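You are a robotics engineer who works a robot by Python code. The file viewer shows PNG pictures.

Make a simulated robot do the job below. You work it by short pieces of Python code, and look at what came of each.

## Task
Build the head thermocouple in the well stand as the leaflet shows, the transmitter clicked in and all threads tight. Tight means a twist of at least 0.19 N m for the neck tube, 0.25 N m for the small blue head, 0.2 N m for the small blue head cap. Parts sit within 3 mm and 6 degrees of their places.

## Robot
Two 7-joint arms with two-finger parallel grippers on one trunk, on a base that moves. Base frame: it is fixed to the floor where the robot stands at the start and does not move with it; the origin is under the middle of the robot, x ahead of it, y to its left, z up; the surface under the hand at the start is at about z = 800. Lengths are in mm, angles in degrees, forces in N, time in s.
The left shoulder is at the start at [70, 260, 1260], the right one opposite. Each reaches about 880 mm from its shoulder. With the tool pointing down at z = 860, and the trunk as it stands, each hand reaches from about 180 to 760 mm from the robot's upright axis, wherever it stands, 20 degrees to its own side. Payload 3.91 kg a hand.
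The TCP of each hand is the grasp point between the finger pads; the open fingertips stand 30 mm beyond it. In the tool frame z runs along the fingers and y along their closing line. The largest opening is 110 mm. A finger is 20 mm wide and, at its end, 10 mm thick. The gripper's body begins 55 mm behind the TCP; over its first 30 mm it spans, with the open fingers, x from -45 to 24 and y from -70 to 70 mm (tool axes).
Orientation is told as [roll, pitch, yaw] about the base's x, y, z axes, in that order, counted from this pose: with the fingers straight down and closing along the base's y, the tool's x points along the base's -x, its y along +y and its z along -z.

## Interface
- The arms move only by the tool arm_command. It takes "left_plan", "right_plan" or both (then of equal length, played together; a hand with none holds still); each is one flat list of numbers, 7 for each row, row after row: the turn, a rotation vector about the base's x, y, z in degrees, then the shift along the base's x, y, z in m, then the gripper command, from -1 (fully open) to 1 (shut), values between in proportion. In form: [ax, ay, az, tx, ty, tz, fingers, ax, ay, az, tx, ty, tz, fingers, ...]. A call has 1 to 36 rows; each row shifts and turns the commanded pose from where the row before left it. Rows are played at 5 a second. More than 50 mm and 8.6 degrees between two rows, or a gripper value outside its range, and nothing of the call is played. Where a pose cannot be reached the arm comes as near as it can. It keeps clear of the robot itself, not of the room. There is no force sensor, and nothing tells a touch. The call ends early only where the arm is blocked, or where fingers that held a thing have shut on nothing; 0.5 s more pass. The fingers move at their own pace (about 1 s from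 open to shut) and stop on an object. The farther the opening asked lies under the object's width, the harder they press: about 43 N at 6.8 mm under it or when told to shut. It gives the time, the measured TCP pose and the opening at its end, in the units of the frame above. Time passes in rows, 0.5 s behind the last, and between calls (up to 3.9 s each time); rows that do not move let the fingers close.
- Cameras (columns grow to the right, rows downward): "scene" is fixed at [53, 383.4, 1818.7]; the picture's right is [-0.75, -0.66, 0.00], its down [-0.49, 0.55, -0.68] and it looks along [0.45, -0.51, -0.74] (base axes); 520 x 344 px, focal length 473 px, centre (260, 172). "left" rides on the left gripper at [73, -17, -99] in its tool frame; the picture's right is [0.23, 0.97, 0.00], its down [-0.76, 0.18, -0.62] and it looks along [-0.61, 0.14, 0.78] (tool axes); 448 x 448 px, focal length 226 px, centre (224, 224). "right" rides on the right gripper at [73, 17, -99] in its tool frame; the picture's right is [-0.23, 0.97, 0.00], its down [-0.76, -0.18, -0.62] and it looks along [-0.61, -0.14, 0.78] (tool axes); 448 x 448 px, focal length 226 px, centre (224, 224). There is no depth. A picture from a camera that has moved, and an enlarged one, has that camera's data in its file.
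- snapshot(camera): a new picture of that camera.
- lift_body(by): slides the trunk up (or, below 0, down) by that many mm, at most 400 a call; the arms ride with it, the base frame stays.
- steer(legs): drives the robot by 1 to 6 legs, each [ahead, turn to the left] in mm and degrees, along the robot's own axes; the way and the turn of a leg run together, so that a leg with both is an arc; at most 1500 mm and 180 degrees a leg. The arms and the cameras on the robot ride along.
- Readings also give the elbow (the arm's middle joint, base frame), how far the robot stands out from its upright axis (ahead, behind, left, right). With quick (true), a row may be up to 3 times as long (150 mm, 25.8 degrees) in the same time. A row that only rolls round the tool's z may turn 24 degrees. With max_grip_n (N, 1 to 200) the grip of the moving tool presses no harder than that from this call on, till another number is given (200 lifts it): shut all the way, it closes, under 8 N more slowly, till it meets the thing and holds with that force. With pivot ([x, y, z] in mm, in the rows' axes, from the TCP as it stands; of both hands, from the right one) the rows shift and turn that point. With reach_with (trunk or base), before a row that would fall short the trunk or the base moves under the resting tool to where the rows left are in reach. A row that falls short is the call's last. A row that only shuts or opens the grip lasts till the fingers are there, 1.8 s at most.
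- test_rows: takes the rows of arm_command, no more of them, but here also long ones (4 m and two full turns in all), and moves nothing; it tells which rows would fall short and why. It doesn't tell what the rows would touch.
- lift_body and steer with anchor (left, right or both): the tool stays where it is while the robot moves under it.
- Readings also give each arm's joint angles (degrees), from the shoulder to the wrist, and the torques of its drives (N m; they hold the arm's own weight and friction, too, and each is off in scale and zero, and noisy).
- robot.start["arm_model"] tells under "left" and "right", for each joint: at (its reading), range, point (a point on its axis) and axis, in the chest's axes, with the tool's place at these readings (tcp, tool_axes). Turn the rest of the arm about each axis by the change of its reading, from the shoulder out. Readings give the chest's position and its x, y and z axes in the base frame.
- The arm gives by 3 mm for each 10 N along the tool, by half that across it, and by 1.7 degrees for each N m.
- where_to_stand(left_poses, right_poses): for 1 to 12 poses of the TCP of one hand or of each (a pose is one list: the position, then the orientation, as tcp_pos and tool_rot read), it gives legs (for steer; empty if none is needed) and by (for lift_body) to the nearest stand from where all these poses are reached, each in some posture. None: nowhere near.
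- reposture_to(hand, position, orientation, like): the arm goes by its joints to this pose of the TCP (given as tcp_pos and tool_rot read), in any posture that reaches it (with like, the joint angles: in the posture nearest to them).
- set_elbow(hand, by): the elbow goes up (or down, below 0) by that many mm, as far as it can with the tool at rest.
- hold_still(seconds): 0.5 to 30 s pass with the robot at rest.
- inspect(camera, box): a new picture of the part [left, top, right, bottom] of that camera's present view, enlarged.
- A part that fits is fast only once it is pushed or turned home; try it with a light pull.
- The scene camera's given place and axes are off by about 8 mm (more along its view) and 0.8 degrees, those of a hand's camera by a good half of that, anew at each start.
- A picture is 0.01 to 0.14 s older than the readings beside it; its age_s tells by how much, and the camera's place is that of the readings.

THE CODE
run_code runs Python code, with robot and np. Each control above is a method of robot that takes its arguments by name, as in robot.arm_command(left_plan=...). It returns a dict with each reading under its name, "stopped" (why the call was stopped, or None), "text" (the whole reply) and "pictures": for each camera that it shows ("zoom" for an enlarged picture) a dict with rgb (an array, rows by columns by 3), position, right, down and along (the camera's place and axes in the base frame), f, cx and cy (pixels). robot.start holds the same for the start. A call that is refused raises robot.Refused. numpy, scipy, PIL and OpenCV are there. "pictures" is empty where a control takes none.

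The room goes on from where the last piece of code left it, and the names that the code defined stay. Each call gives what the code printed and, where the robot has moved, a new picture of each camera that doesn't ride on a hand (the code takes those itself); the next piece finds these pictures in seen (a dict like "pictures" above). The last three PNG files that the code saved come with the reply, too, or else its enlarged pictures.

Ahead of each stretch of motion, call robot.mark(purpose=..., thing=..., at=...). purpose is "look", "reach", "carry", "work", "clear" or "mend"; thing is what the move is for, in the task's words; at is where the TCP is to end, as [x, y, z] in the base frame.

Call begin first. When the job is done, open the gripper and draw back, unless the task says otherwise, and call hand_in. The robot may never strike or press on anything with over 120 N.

Request:
begin()

```text
The code runs in /workdir/runs/start0.
clock: 0.0
left_tcp_pos: [428.6, 434.4, 1195.3]
left_tool_rot: [0.1, -0.1, -0.5]
left_grip_width: 110.1
left_joint angles: [-15.1, 132.8, 22.0, 120.8, -66.3, 33.9, 142.4]
left_joint torques: [10.91, 10.63, 6.13, -4.67, 0.17, -0.16, 0.02]
left_elbow: [166.5, 531.2, 1508.5]
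right_tcp_pos: [500.5, -393.1, 1203.7]
right_tool_rot: [-0.2, -0.4, 0.3]
right_grip_width: 110.3
right_joint angles: [-30.7, 137.9, 38.3, 108.2, -71.4, 34.8, 142.6]
right_joint torques: [18.68, 6.08, 8.87, -3.04, -0.04, 0.02, 0.24]
right_elbow: [242.6, -499.8, 1499.1]
trunk travel left (down, up): [-770.0, 170.0]
robot x, y, heading: [-0.7, -5.1, 0.2]
stands out: [553.0, 283.0, 614.0, 582.0]
chest position: [29.5, 0.6, 1264.1]
chest axes: [[0.9997, 0.0, -0.0236], [0.0, 1.0, -0.0004], [0.0236, 0.0004, 0.9997]]
at 0 s; pictures: scene
```

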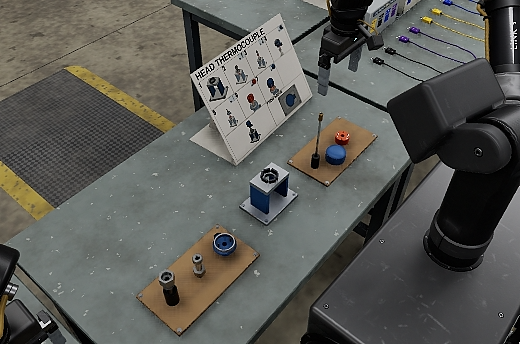

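```python
from PIL import Image
import json
def save(p,name,scale=1):
    im=Image.fromarray(np.asarray(p['rgb']).astype(np.uint8))
    if scale!=1: im=im.resize((int(im.width*scale),int(im.height*scale)),Image.LANCZOS)
    im.save(name)
print(robot.start.keys())
print(robot.start['arm_model'])
r=robot.inspect(camera='scene',box=[185,5,325,175])
print(r.keys(), r['text'])
for k,p in r['pictures'].items():
    print(k,{a:(b if a!='rgb' else b.shape) for a,b in p.items()})
save(r['pictures']['zoom'],'a.png')
```

```text
dict_keys(['stopped', 'text', 'clock', 'left_tcp_pos', 'left_tool_rot', 'left_grip_width', 'left_joint angles', 'left_joint torques', 'left_elbow', 'right_tcp_pos', 'right_tool_rot', 'right_grip_width', 'right_joint angles', 'right_joint torques', 'right_elbow', 'trunk travel left (down, up)', 'robot x, y, heading', 'stands out', 'chest position', 'chest axes', 'pictures', 'arm_model'])
{'left': {'at': [-15.12, 132.82, 22.03, 120.76, -66.29, 33.92, 142.43], 'range': [[-66.0, 170.0], [-23.0, 147.0], [-147.0, 147.0], [2.0, 144.0], [-84.0, 84.0], [-115.0, 115.0], [-172.0, 172.0]], 'point': [[40.3, 187.3, -3.0], [40.3, 259.6, -3.0], [58.7, 342.9, 72.0], [131.5, 529.2, 248.4], [324.5, 406.8, 197.6], [362.2, 433.0, 135.2], [365.0, 433.1, 80.2]], 'axis': [[0.0, -1.0, -0.0004], [0.9713, 0.0001, -0.2379], [-0.1617, -0.7332, -0.6605], [0.2026, 0.6304, -0.7494], [-0.6329, -0.4996, -0.5914], [-0.6027, 0.7975, -0.0287], [-0.0501, -0.002, 0.9987]], 'slides': [False, False, False, False, False, False, False], 'tcp': [371.7, 433.4, -54.6], 'tool_axes': [[-0.9987, 0.008, -0.0501], [0.0079, 1.0, 0.0024], [0.0501, 0.002, -0.9987]]}, 'right': {'at': [-30.74, 137.94, 38.31, 108.22, -71.43, 34.8, 142.62], 'range': [[-66.0, 170.0], [-23.0, 147.0], [-147.0, 147.0], [2.0, 144.0],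 [-84.0, 84.0], [-115.0, 115.0], [-172.0, 172.0]], 'point': [[40.3, -188.3, -3.2], [40.3, -260.7, -3.2], [81.7, -336.8, 70.2], [205.7, -500.0, 240.8], [394.3, -365.2, 207.6], [433.0, -392.1, 146.0], [436.0, -392.2, 91.1]], 'axis': [[0.0, -1.0, -0.0004], [-0.8713, -0.0002, 0.4907], [0.3643, -0.6702, 0.6466], [-0.2822, 0.5822, 0.7625], [0.6235, -0.4928, 0.607], [0.6014, 0.7984, 0.0305], [0.0544, -0.0029, -0.9985]], 'slides': [False, False, False, False, False, False, False], 'tcp': [443.3, -392.6, -43.7], 'tool_axes': [[-0.9985, -0.0063, -0.0544], [-0.0061, 1.0, -0.0032], [0.0544, -0.0029, -0.9985]]}}
dict_keys(['stopped', 'text', '2.02 times; it has an f, cx and cy of its own', 'pictures']) 2.02 times; it has an f, cx and cy of its own
zoom {'position': array([  53. ,  383.4, 1818.7]), 'right': array([-0.7486, -0.663 ,  0.    ]), 'down': array([-0.4874,  0.5504, -0.6779]), 'along': array([ 0.4494, -0.5075, -0.7352]), 'f': 956.3, 'cx': 270.1, 'cy': 337.9, 'age_s': 0.092, 'rgb': (344, 520, 3)}
at 0 s; pictures: a.png
```

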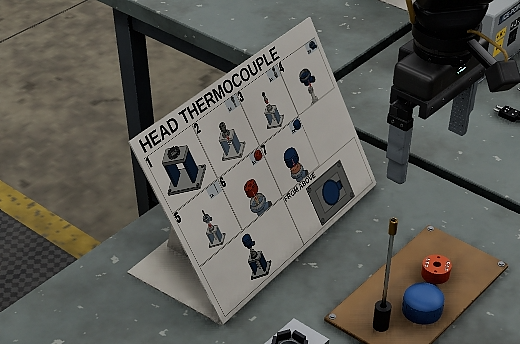

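```python
def zoom(cam,box,name=None,scale=2):
    r=robot.inspect(camera=cam,box=list(box))
    p=r['pictures']['zoom']
    if name: save(p,name,scale)
    return p
def snap(cam,name=None,scale=2):
    r=robot.snapshot(camera=cam)
    p=r['pictures'][cam]
    if name: save(p,name,scale)
    return p
z1=zoom('scene',[188,52,268,105],'a.png',2.5)
z2=zoom('scene',[235,15,315,68],'b.png',2.5)
z3=zoom('scene',[205,85,285,138],'c.png',2.5)
```

```text
at 0 s; pictures: a.png, b.png, c.png
```

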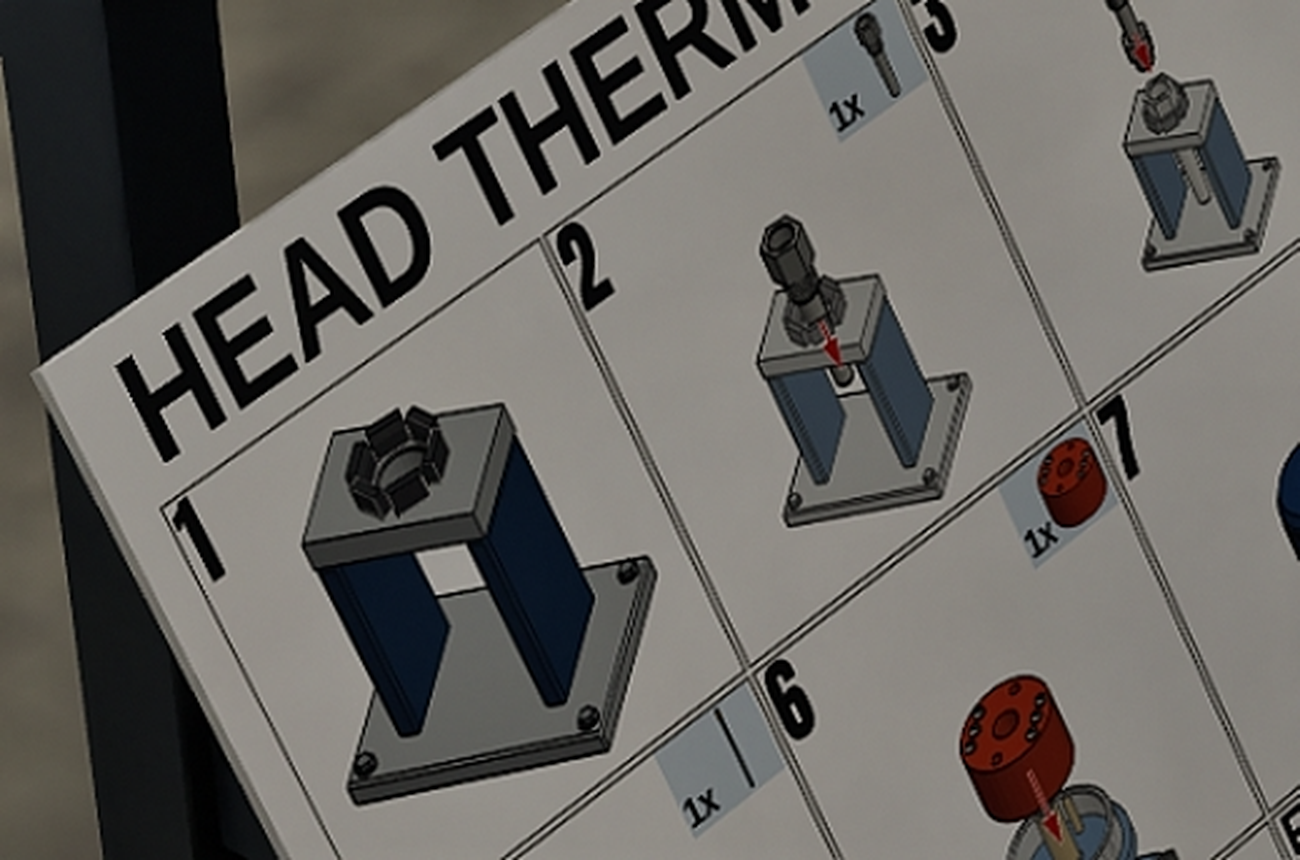

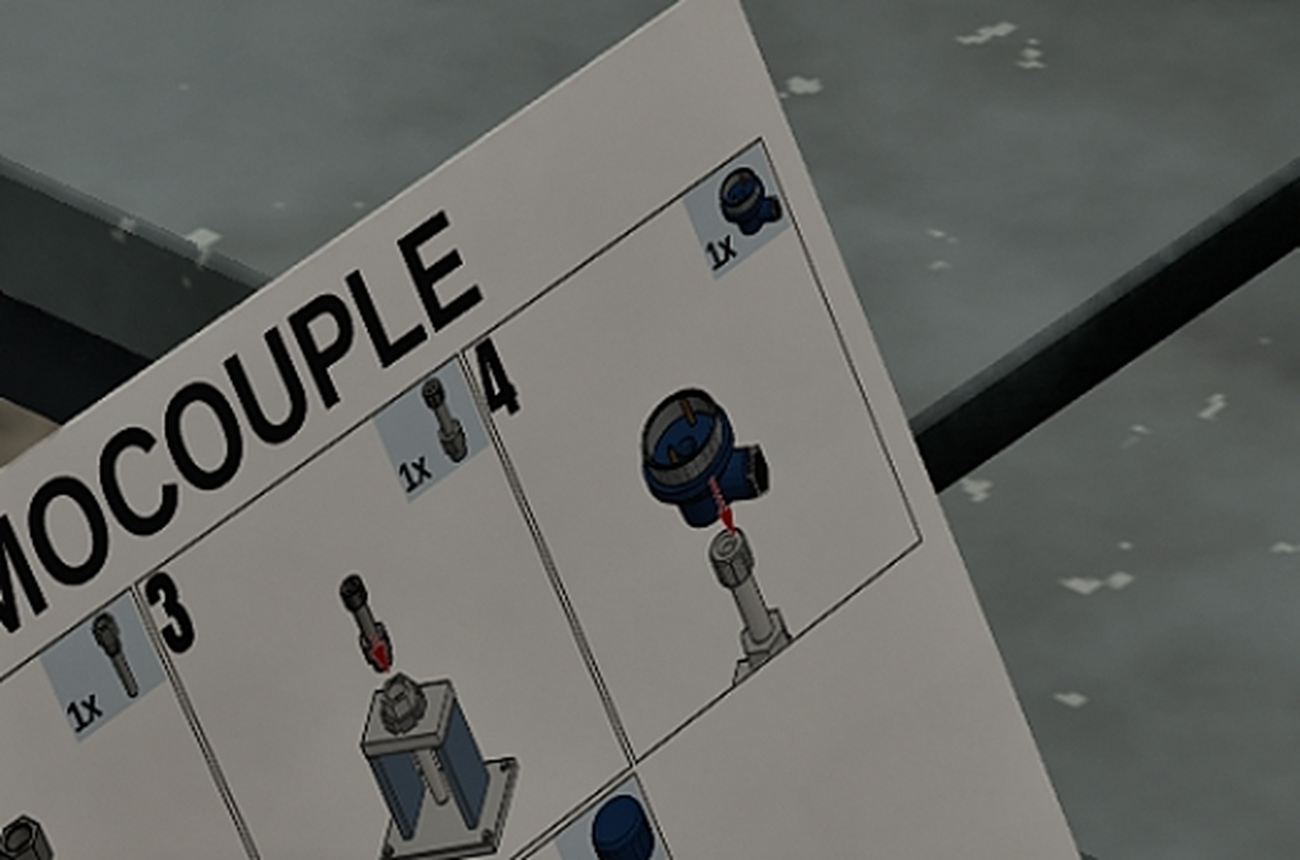

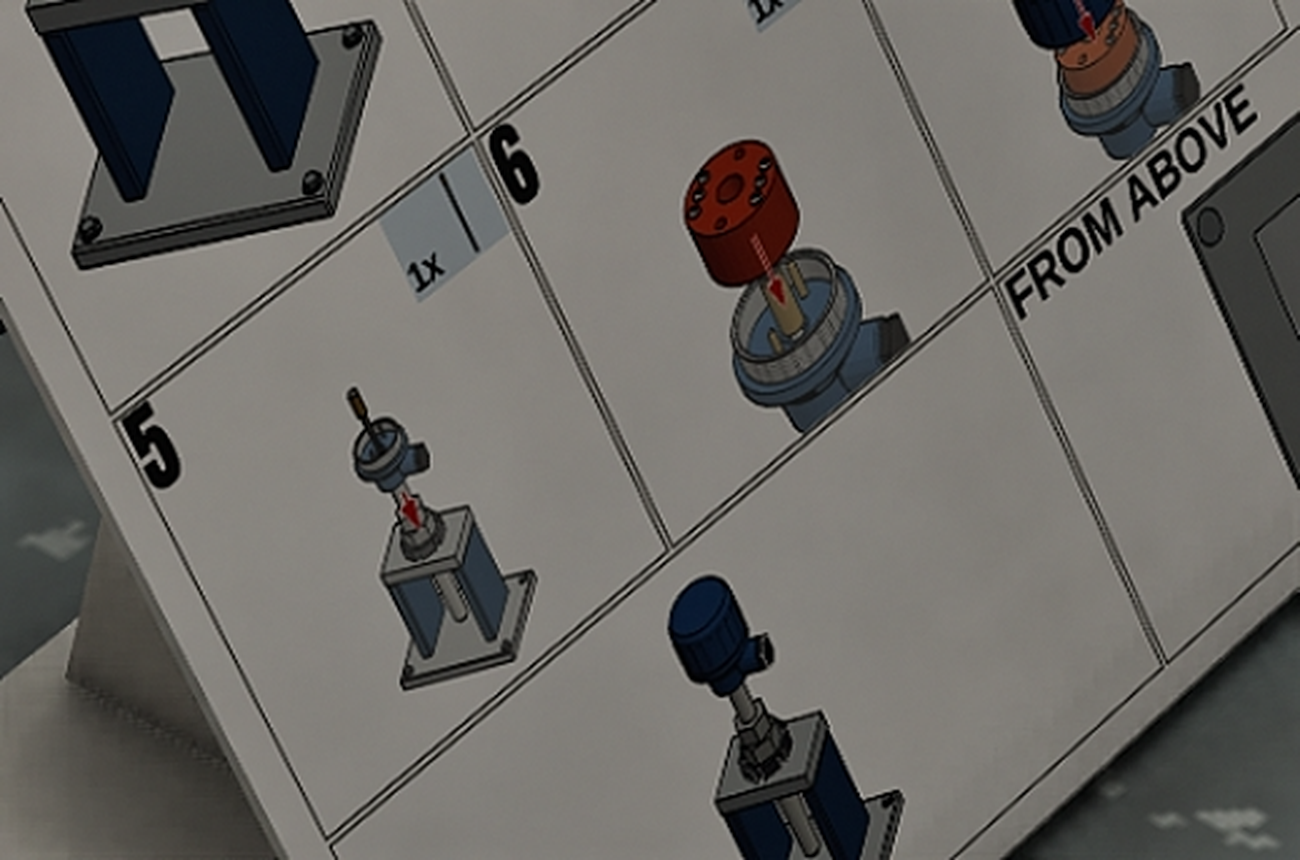

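```python
pl=snap('left','a.png');pr=snap('right','b.png'); ps=snap('scene','c.png',3)
for p in (pl,pr): print({a:(b if a!='rgb' else b.shape) for a,b in p.items()})
```

```text
{'position': array([ 354.1,  418.8, 1295.4]), 'right': array([-0.2186,  0.9758,  0.0011]), 'down': array([0.7611, 0.1698, 0.6262]), 'along': array([ 0.6108,  0.1376, -0.7797]), 'f': 225.6, 'cx': 224.0, 'cy': 224.0, 'age_s': 0.051, 'rgb': (448, 448, 3)}
{'position': array([ 426.8, -375.1, 1302.1]), 'right': array([ 0.2214,  0.9752, -0.0033]), 'down': array([ 0.7586, -0.1701,  0.629 ]), 'along': array([ 0.6128, -0.1418, -0.7773]), 'f': 225.6, 'cx': 224.0, 'cy': 224.0, 'age_s': 0.049, 'rgb': (448, 448, 3)}
at 0 s; pictures: a.png, b.png, c.png
```

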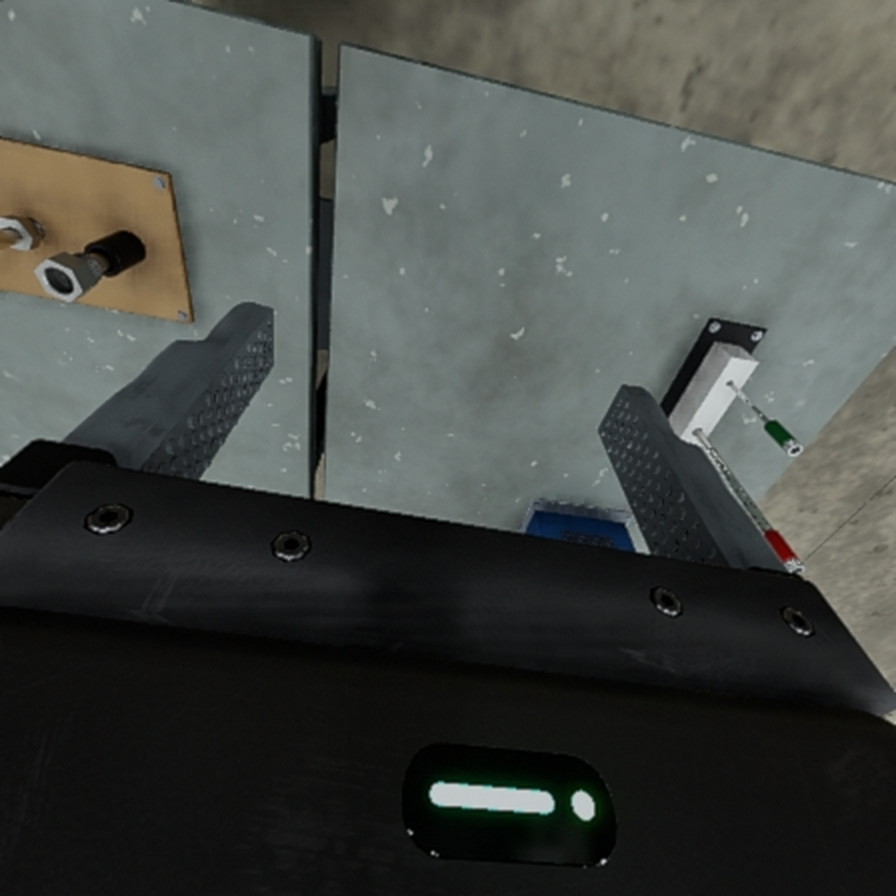

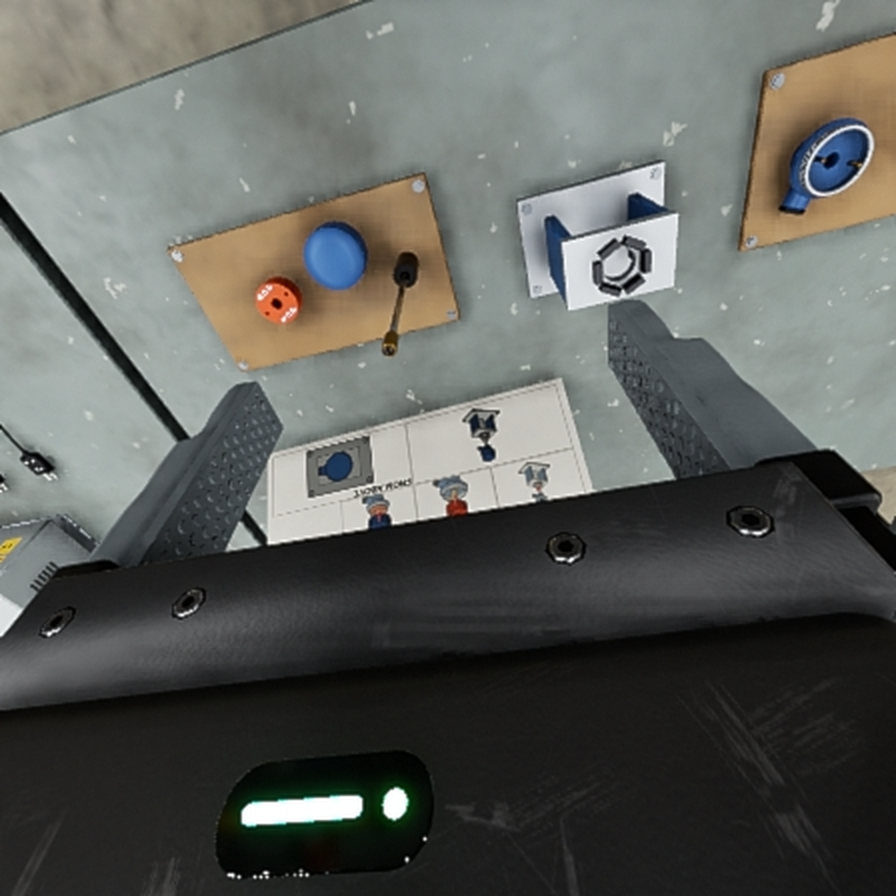

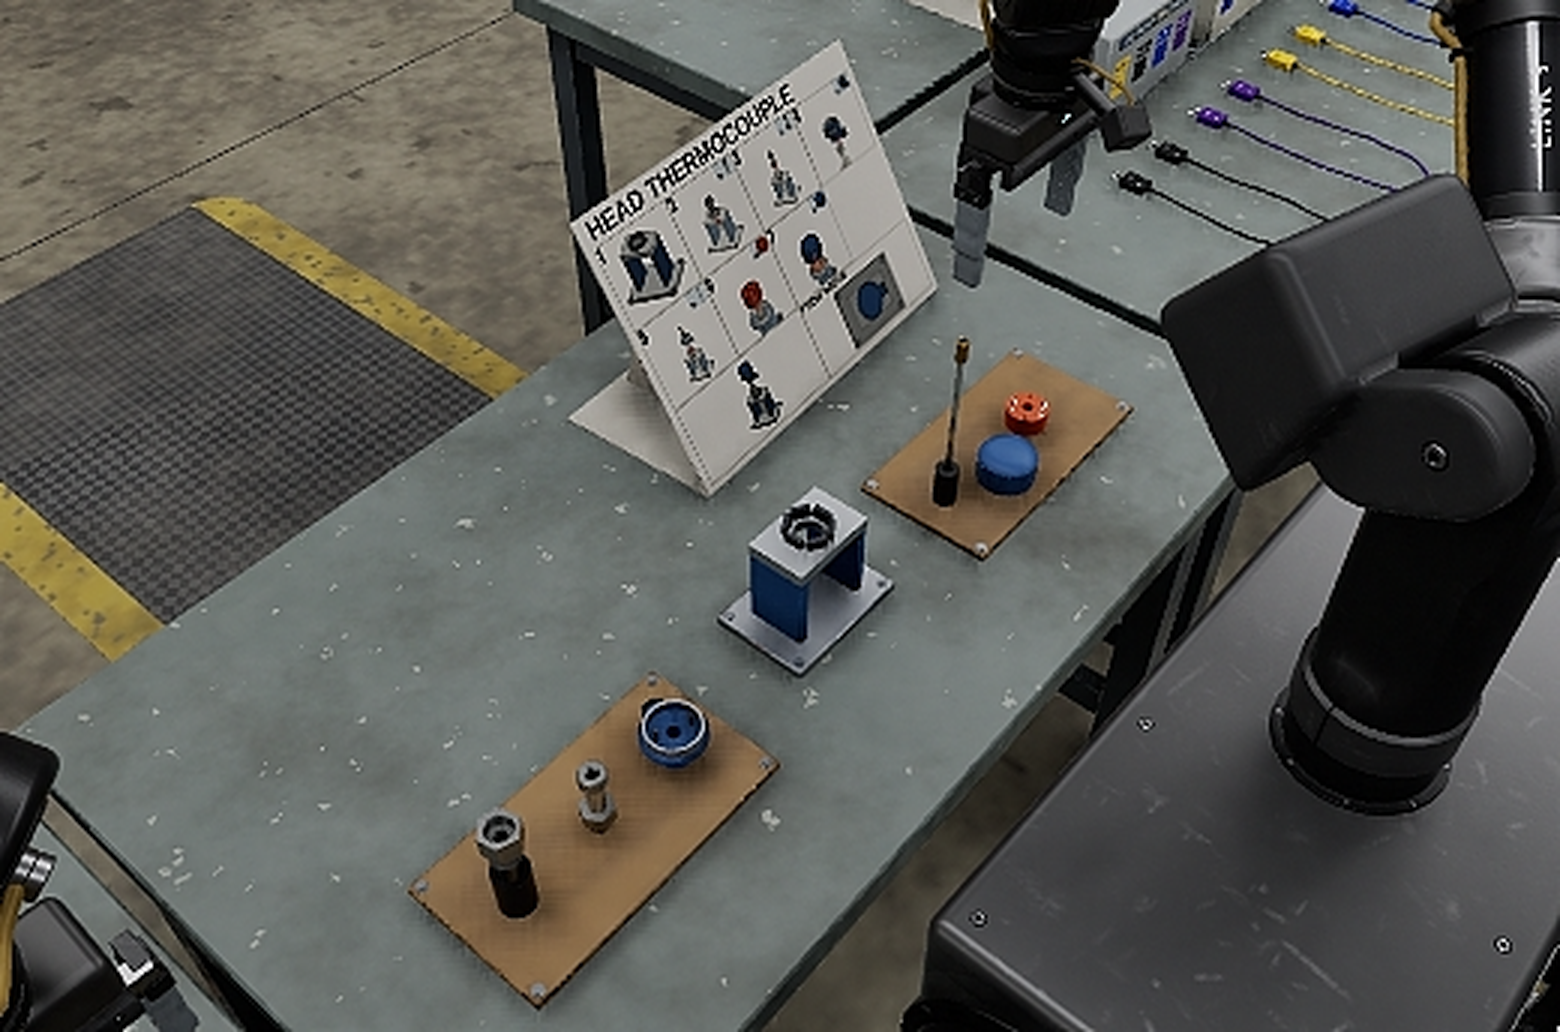

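```python
z4=zoom('scene',[250,70,320,120],'a.png',2.5)
z5=zoom('scene',[225,110,285,150],'b.png',2.5)
z6=zoom('right',[130,180,300,280],'c.png',2.5)
```

```text
at 0 s; pictures: a.png, b.png, c.png
```

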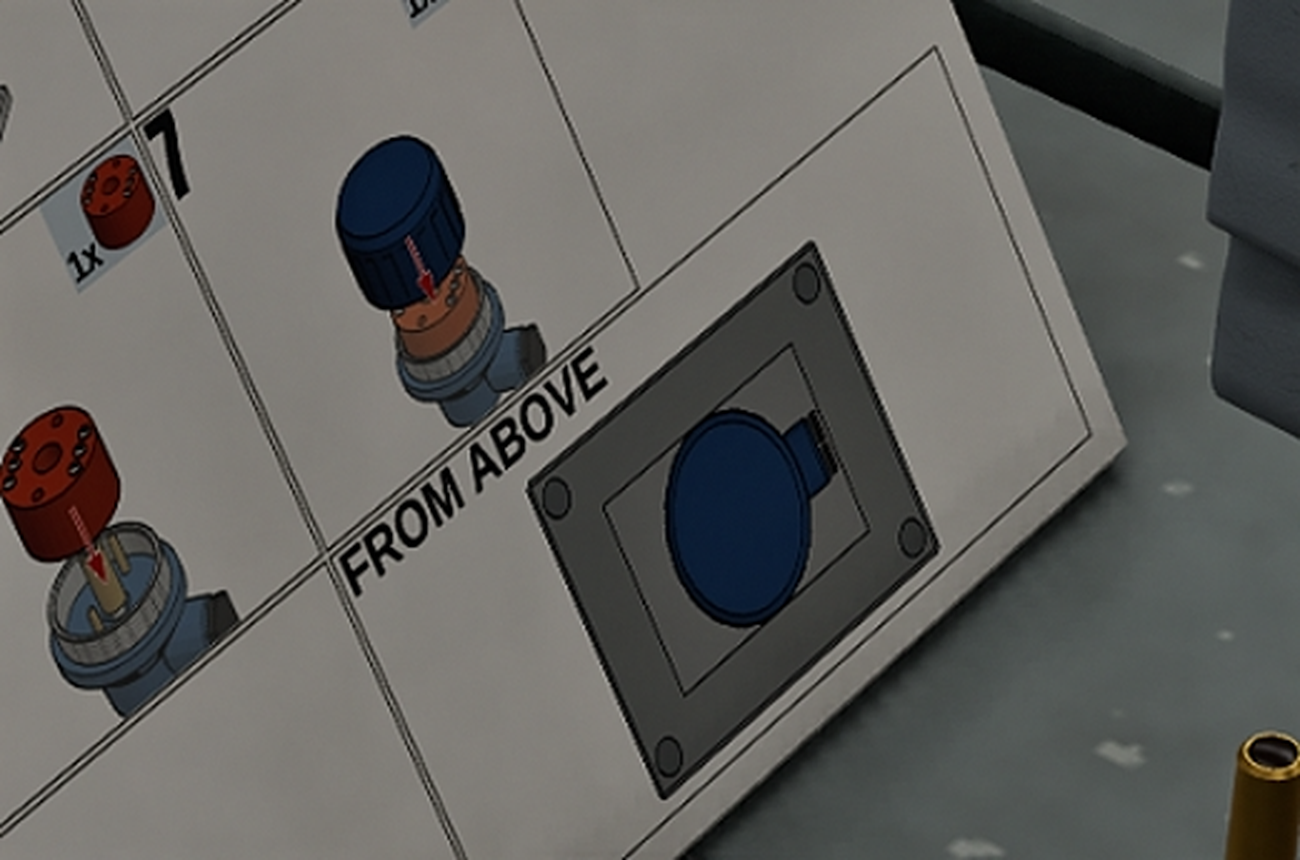

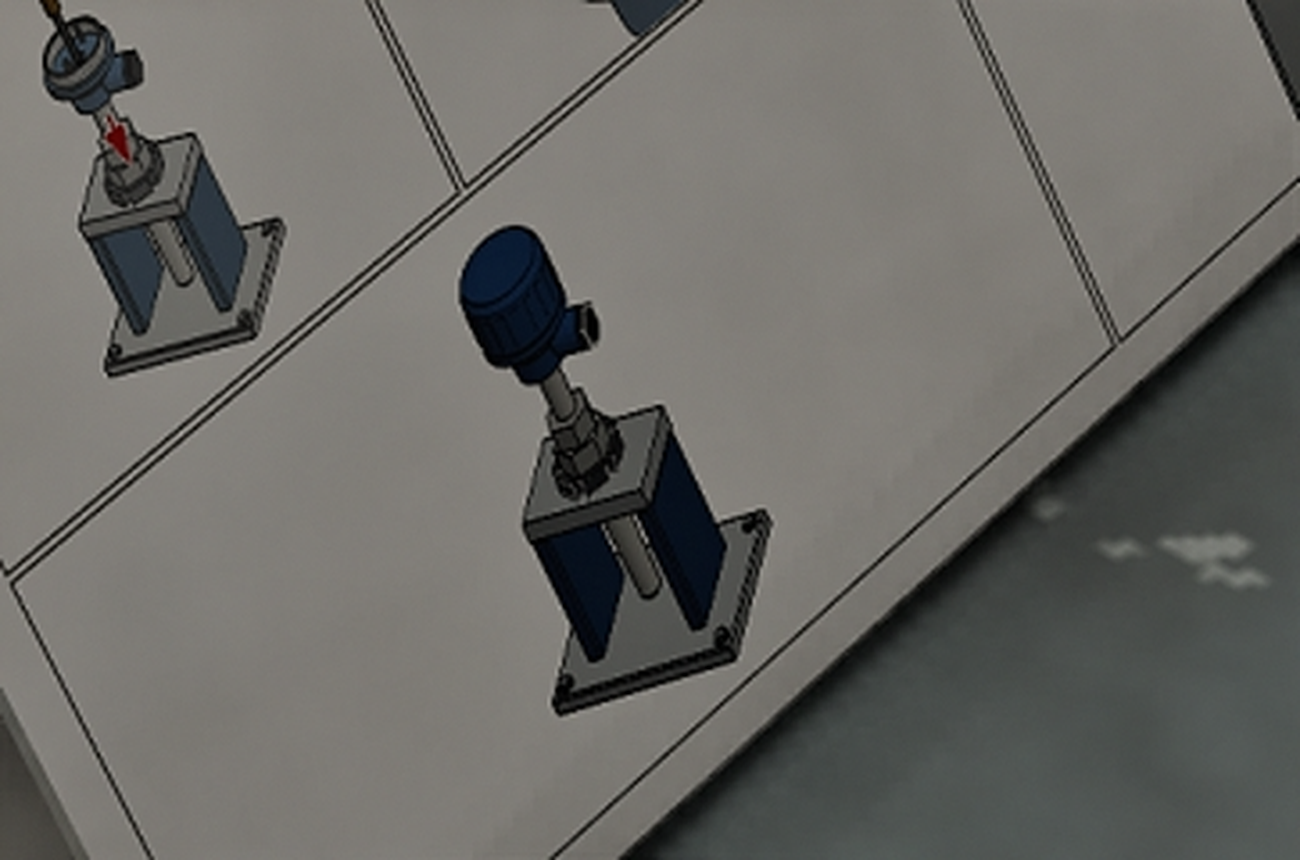

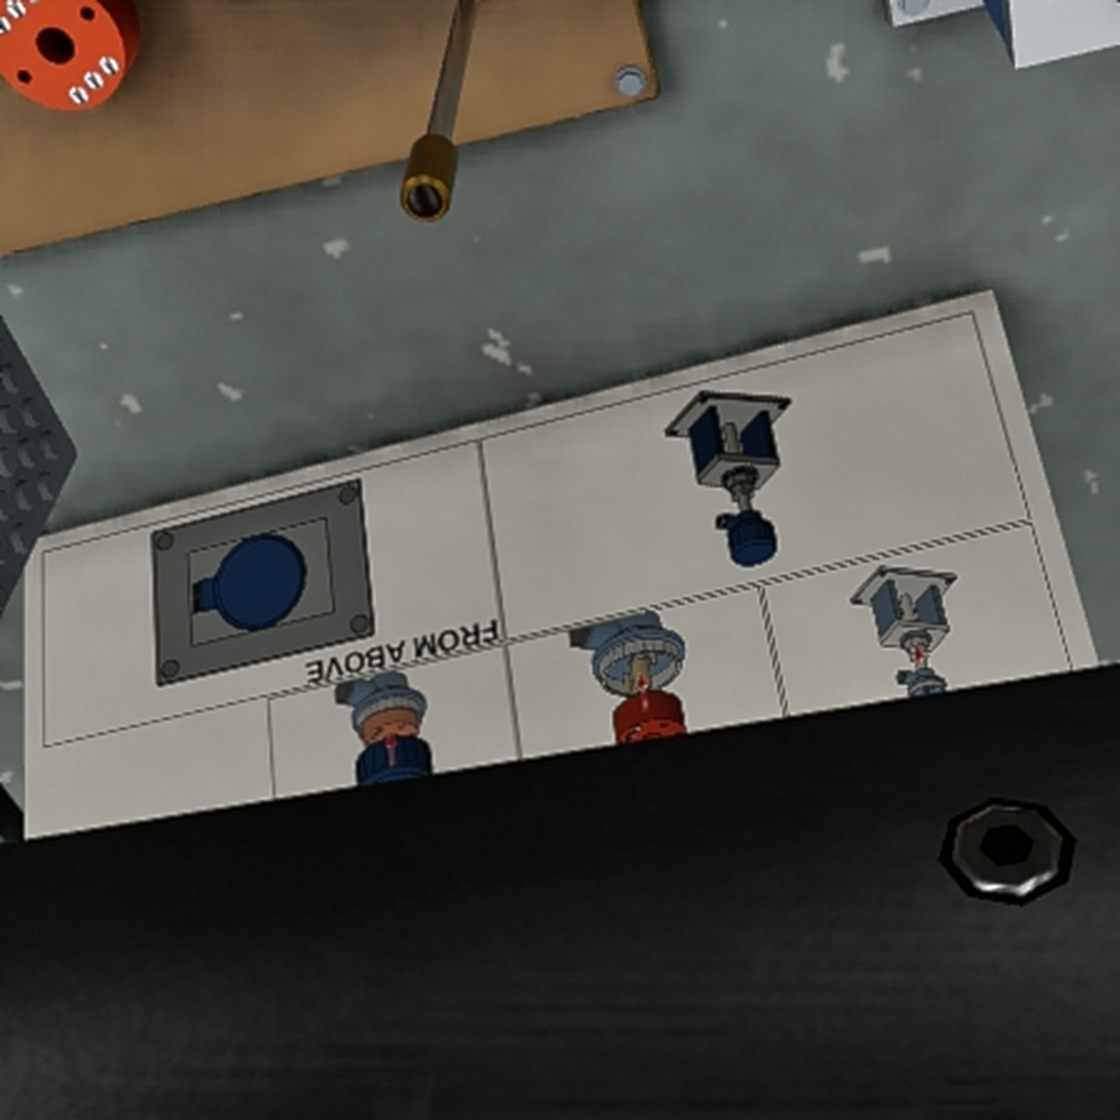

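```python
zs_well=zoom('scene',[140,250,227,308],'a.png',2.5)
zs_head=zoom('scene',[185,220,265,273],'b.png',2.5)
zs_stand=zoom('scene',[225,160,320,228],'c.png',2.5)
```

```text
at 0 s; pictures: a.png, b.png, c.png
```

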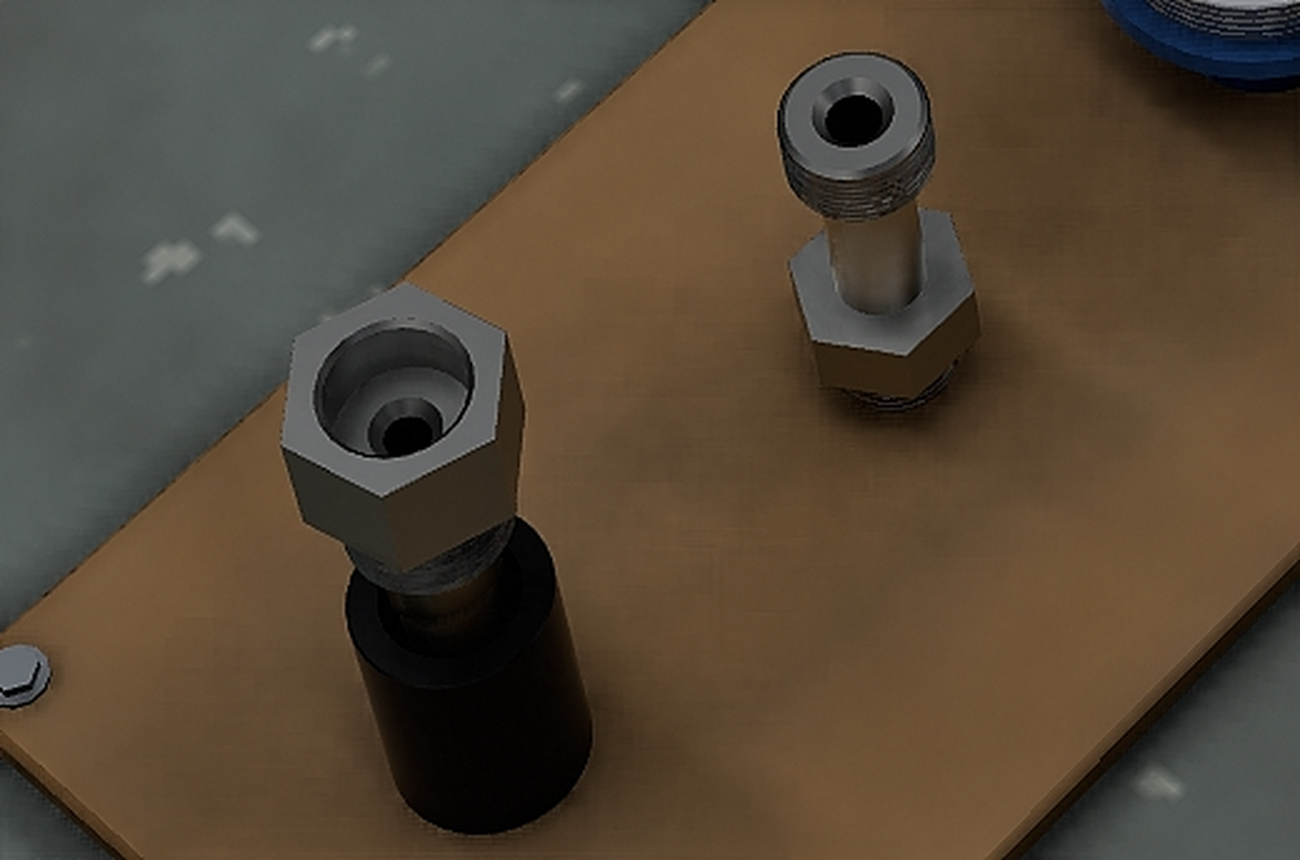

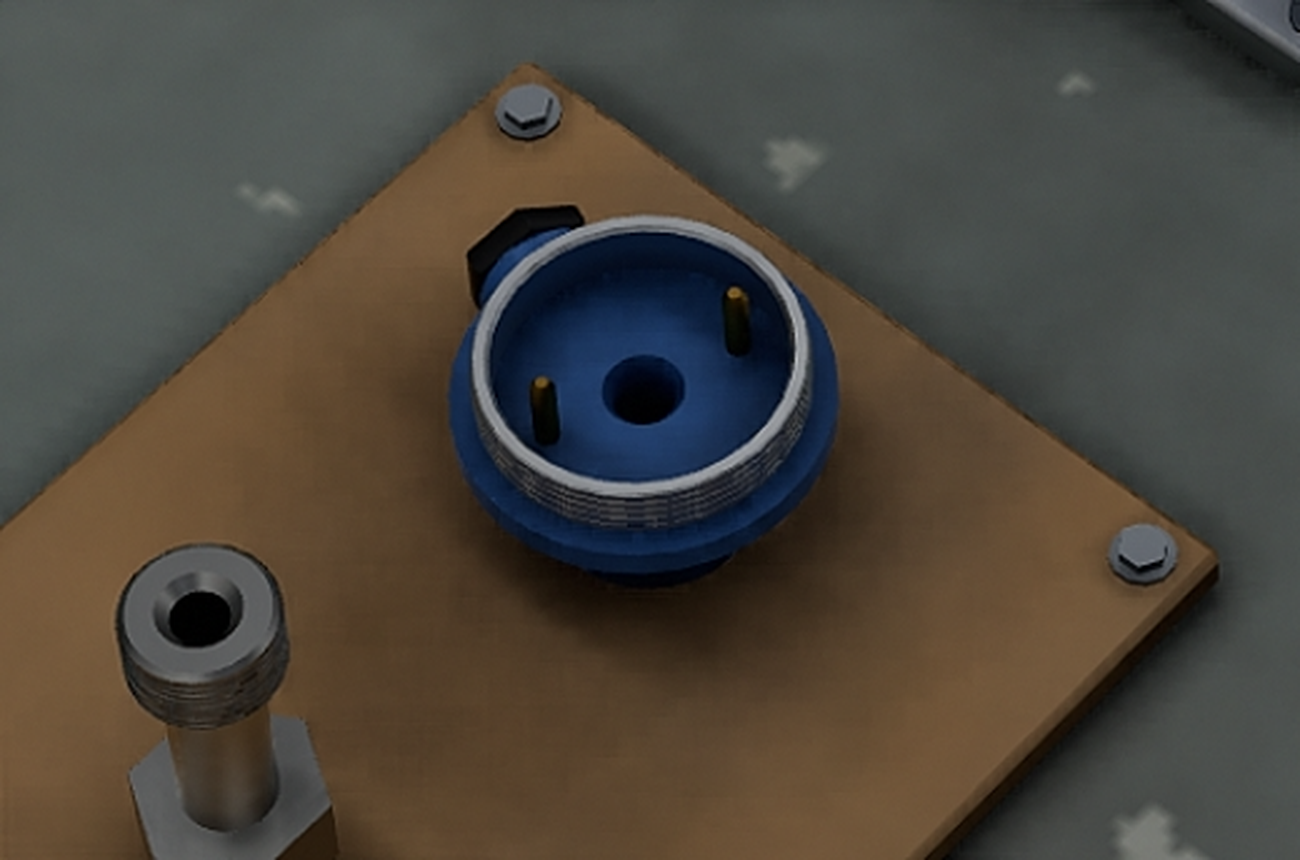

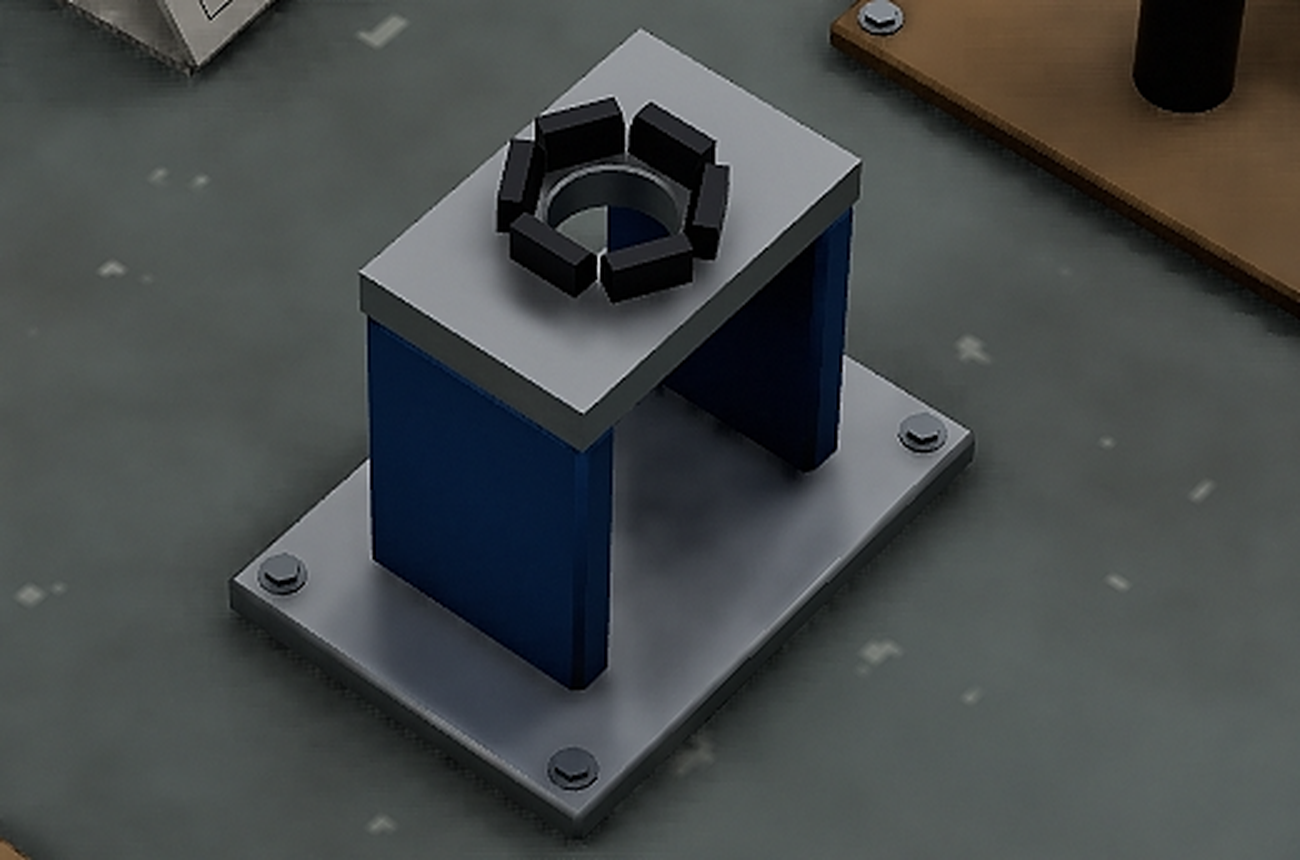

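```python
zs_r=zoom('scene',[285,108,380,175],'a.png',2.5)
zr_r=zoom('right',[115,95,215,195],'b.png',2.5)
zr_stand=zoom('right',[255,75,345,165],'c.png',2.5)
```

```text
at 0 s; pictures: a.png, b.png, c.png
```

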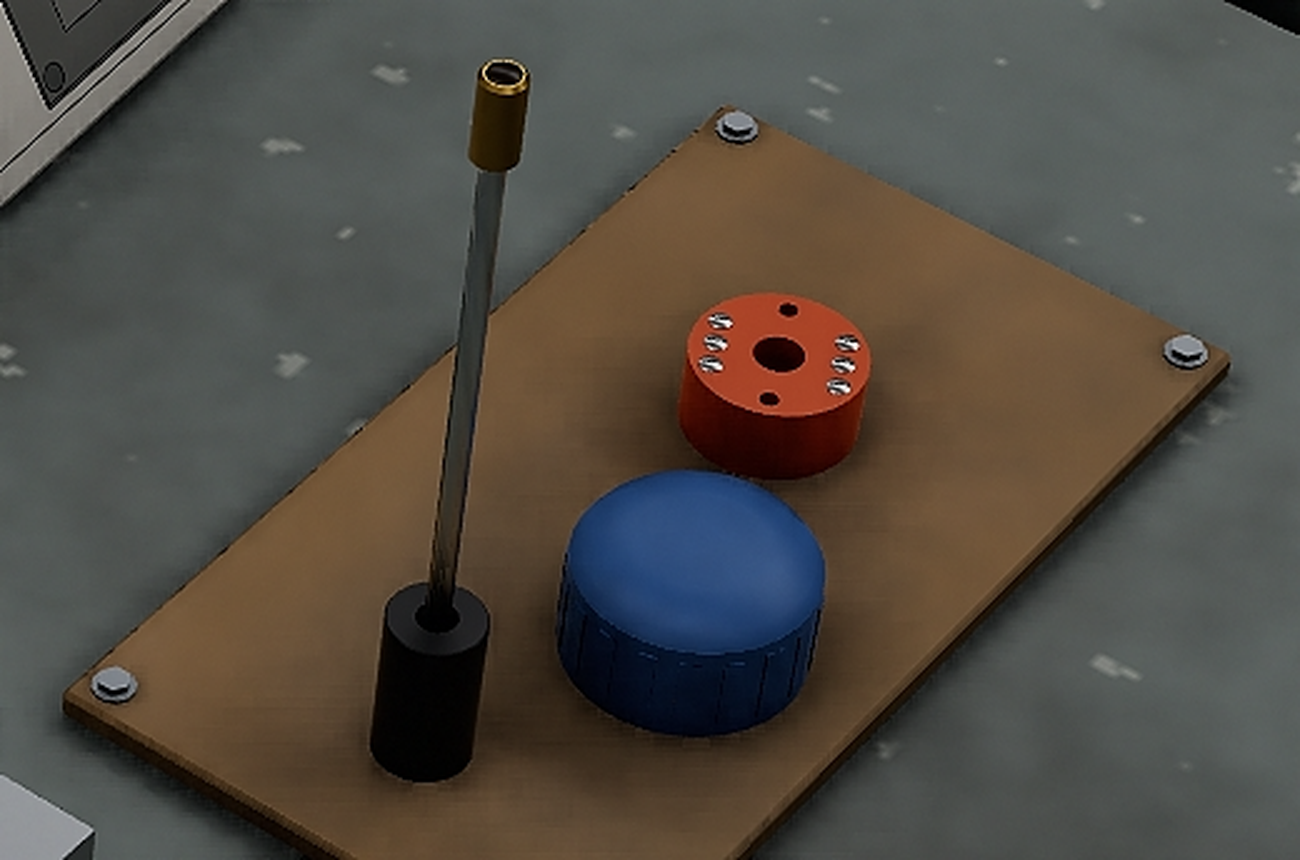

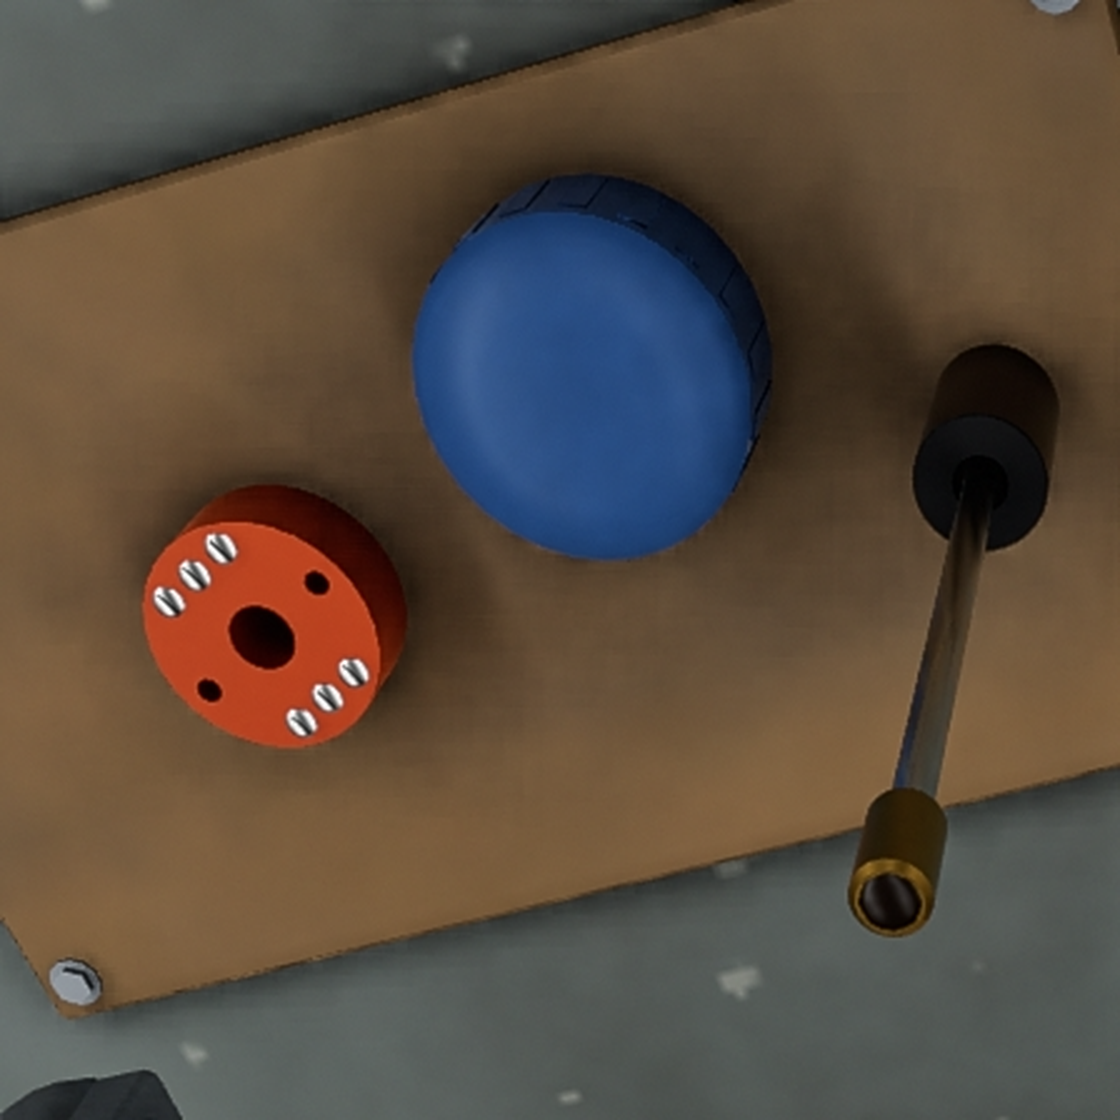

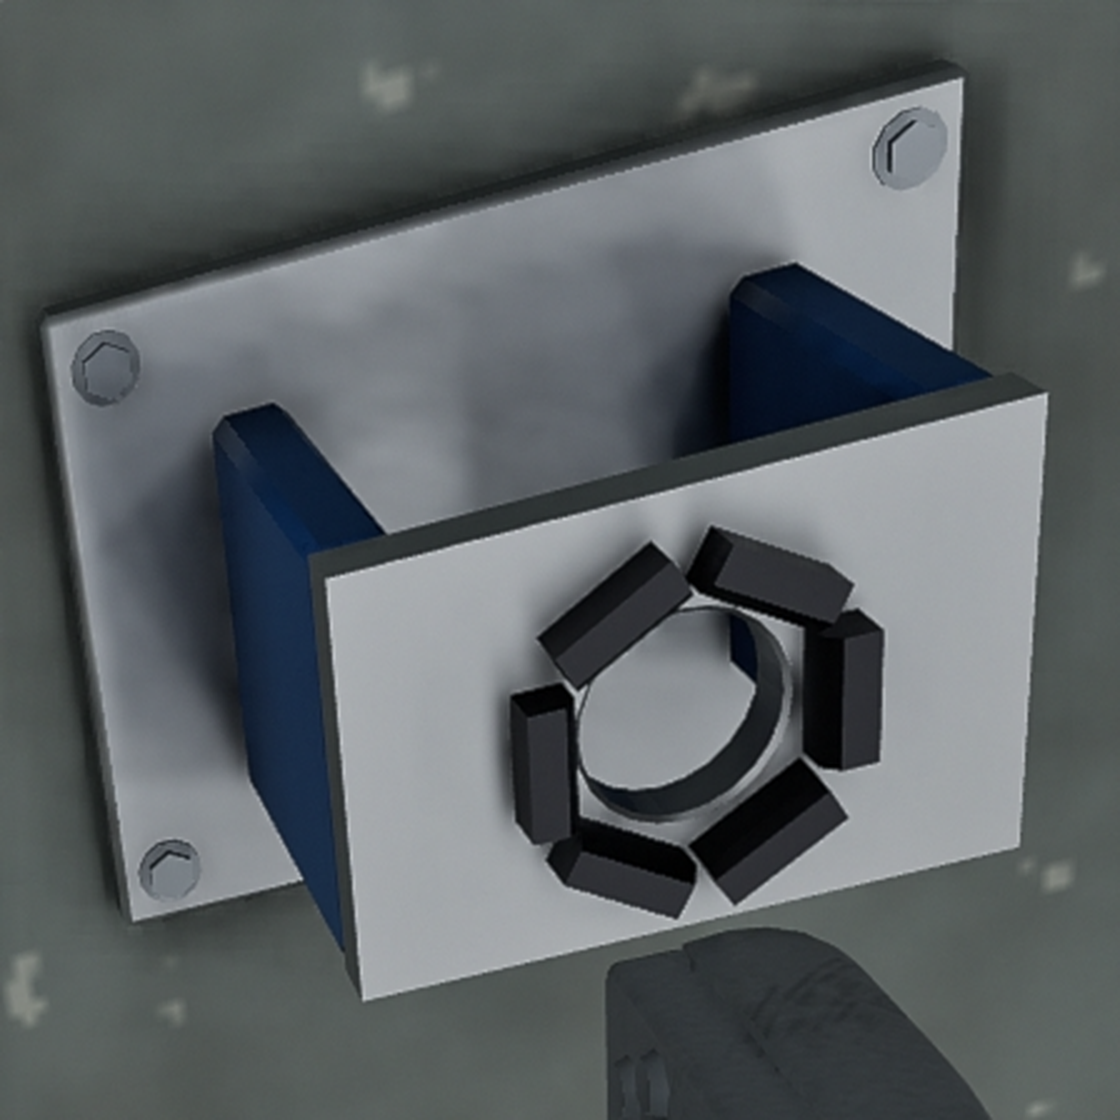

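```python
zl_well=zoom('left',[0,75,100,175],'a.png',2.5)
zr_head=zoom('right',[352,30,448,126],'b.png',2.5)
zr_r2=zoom('right',[75,70,245,240],'c.png',2.5)
for p in (zl_well,zr_head,zr_r2,zs_well): print({a:(b if a!='rgb' else b.shape) for a,b in p.items()})
```

```text
{'position': array([ 354.1,  418.8, 1295.4]), 'right': array([-0.2186,  0.9758,  0.0011]), 'down': array([0.7611, 0.1698, 0.6262]), 'along': array([ 0.6108,  0.1376, -0.7797]), 'f': 1010.7, 'cx': 1003.5, 'cy': 667.5, 'age_s': 0.051, 'rgb': (448, 448, 3)}
{'position': array([ 426.8, -375.1, 1302.1]), 'right': array([ 0.2214,  0.9752, -0.0033]), 'down': array([ 0.7586, -0.1701,  0.629 ]), 'along': array([ 0.6128, -0.1418, -0.7773]), 'f': 1052.8, 'cx': -597.3, 'cy': 905.3, 'age_s': 0.049, 'rgb': (448, 448, 3)}
{'position': array([ 426.8, -375.1, 1302.1]), 'right': array([ 0.2214,  0.9752, -0.0033]), 'down': array([ 0.7586, -0.1701,  0.629 ]), 'along': array([ 0.6128, -0.1418, -0.7773]), 'f': 594.5, 'cx': 392.7, 'cy': 405.8, 'age_s': 0.049, 'rgb': (448, 448, 3)}
{'position': array([  53. ,  383.4, 1818.7]), 'right': array([-0.7486, -0.663 ,  0.    ]), 'down': array([-0.4874,  0.5504, -0.6779]), 'along': array([ 0.4494, -0.5075, -0.7352]), 'f': 2802.8, 'cx': 713.7, 'cy': -462.6, 'age_s': 0.092, 'rgb': (344, 520, 3)}
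at 0 s; pictures: a.png, b.png, c.png
```

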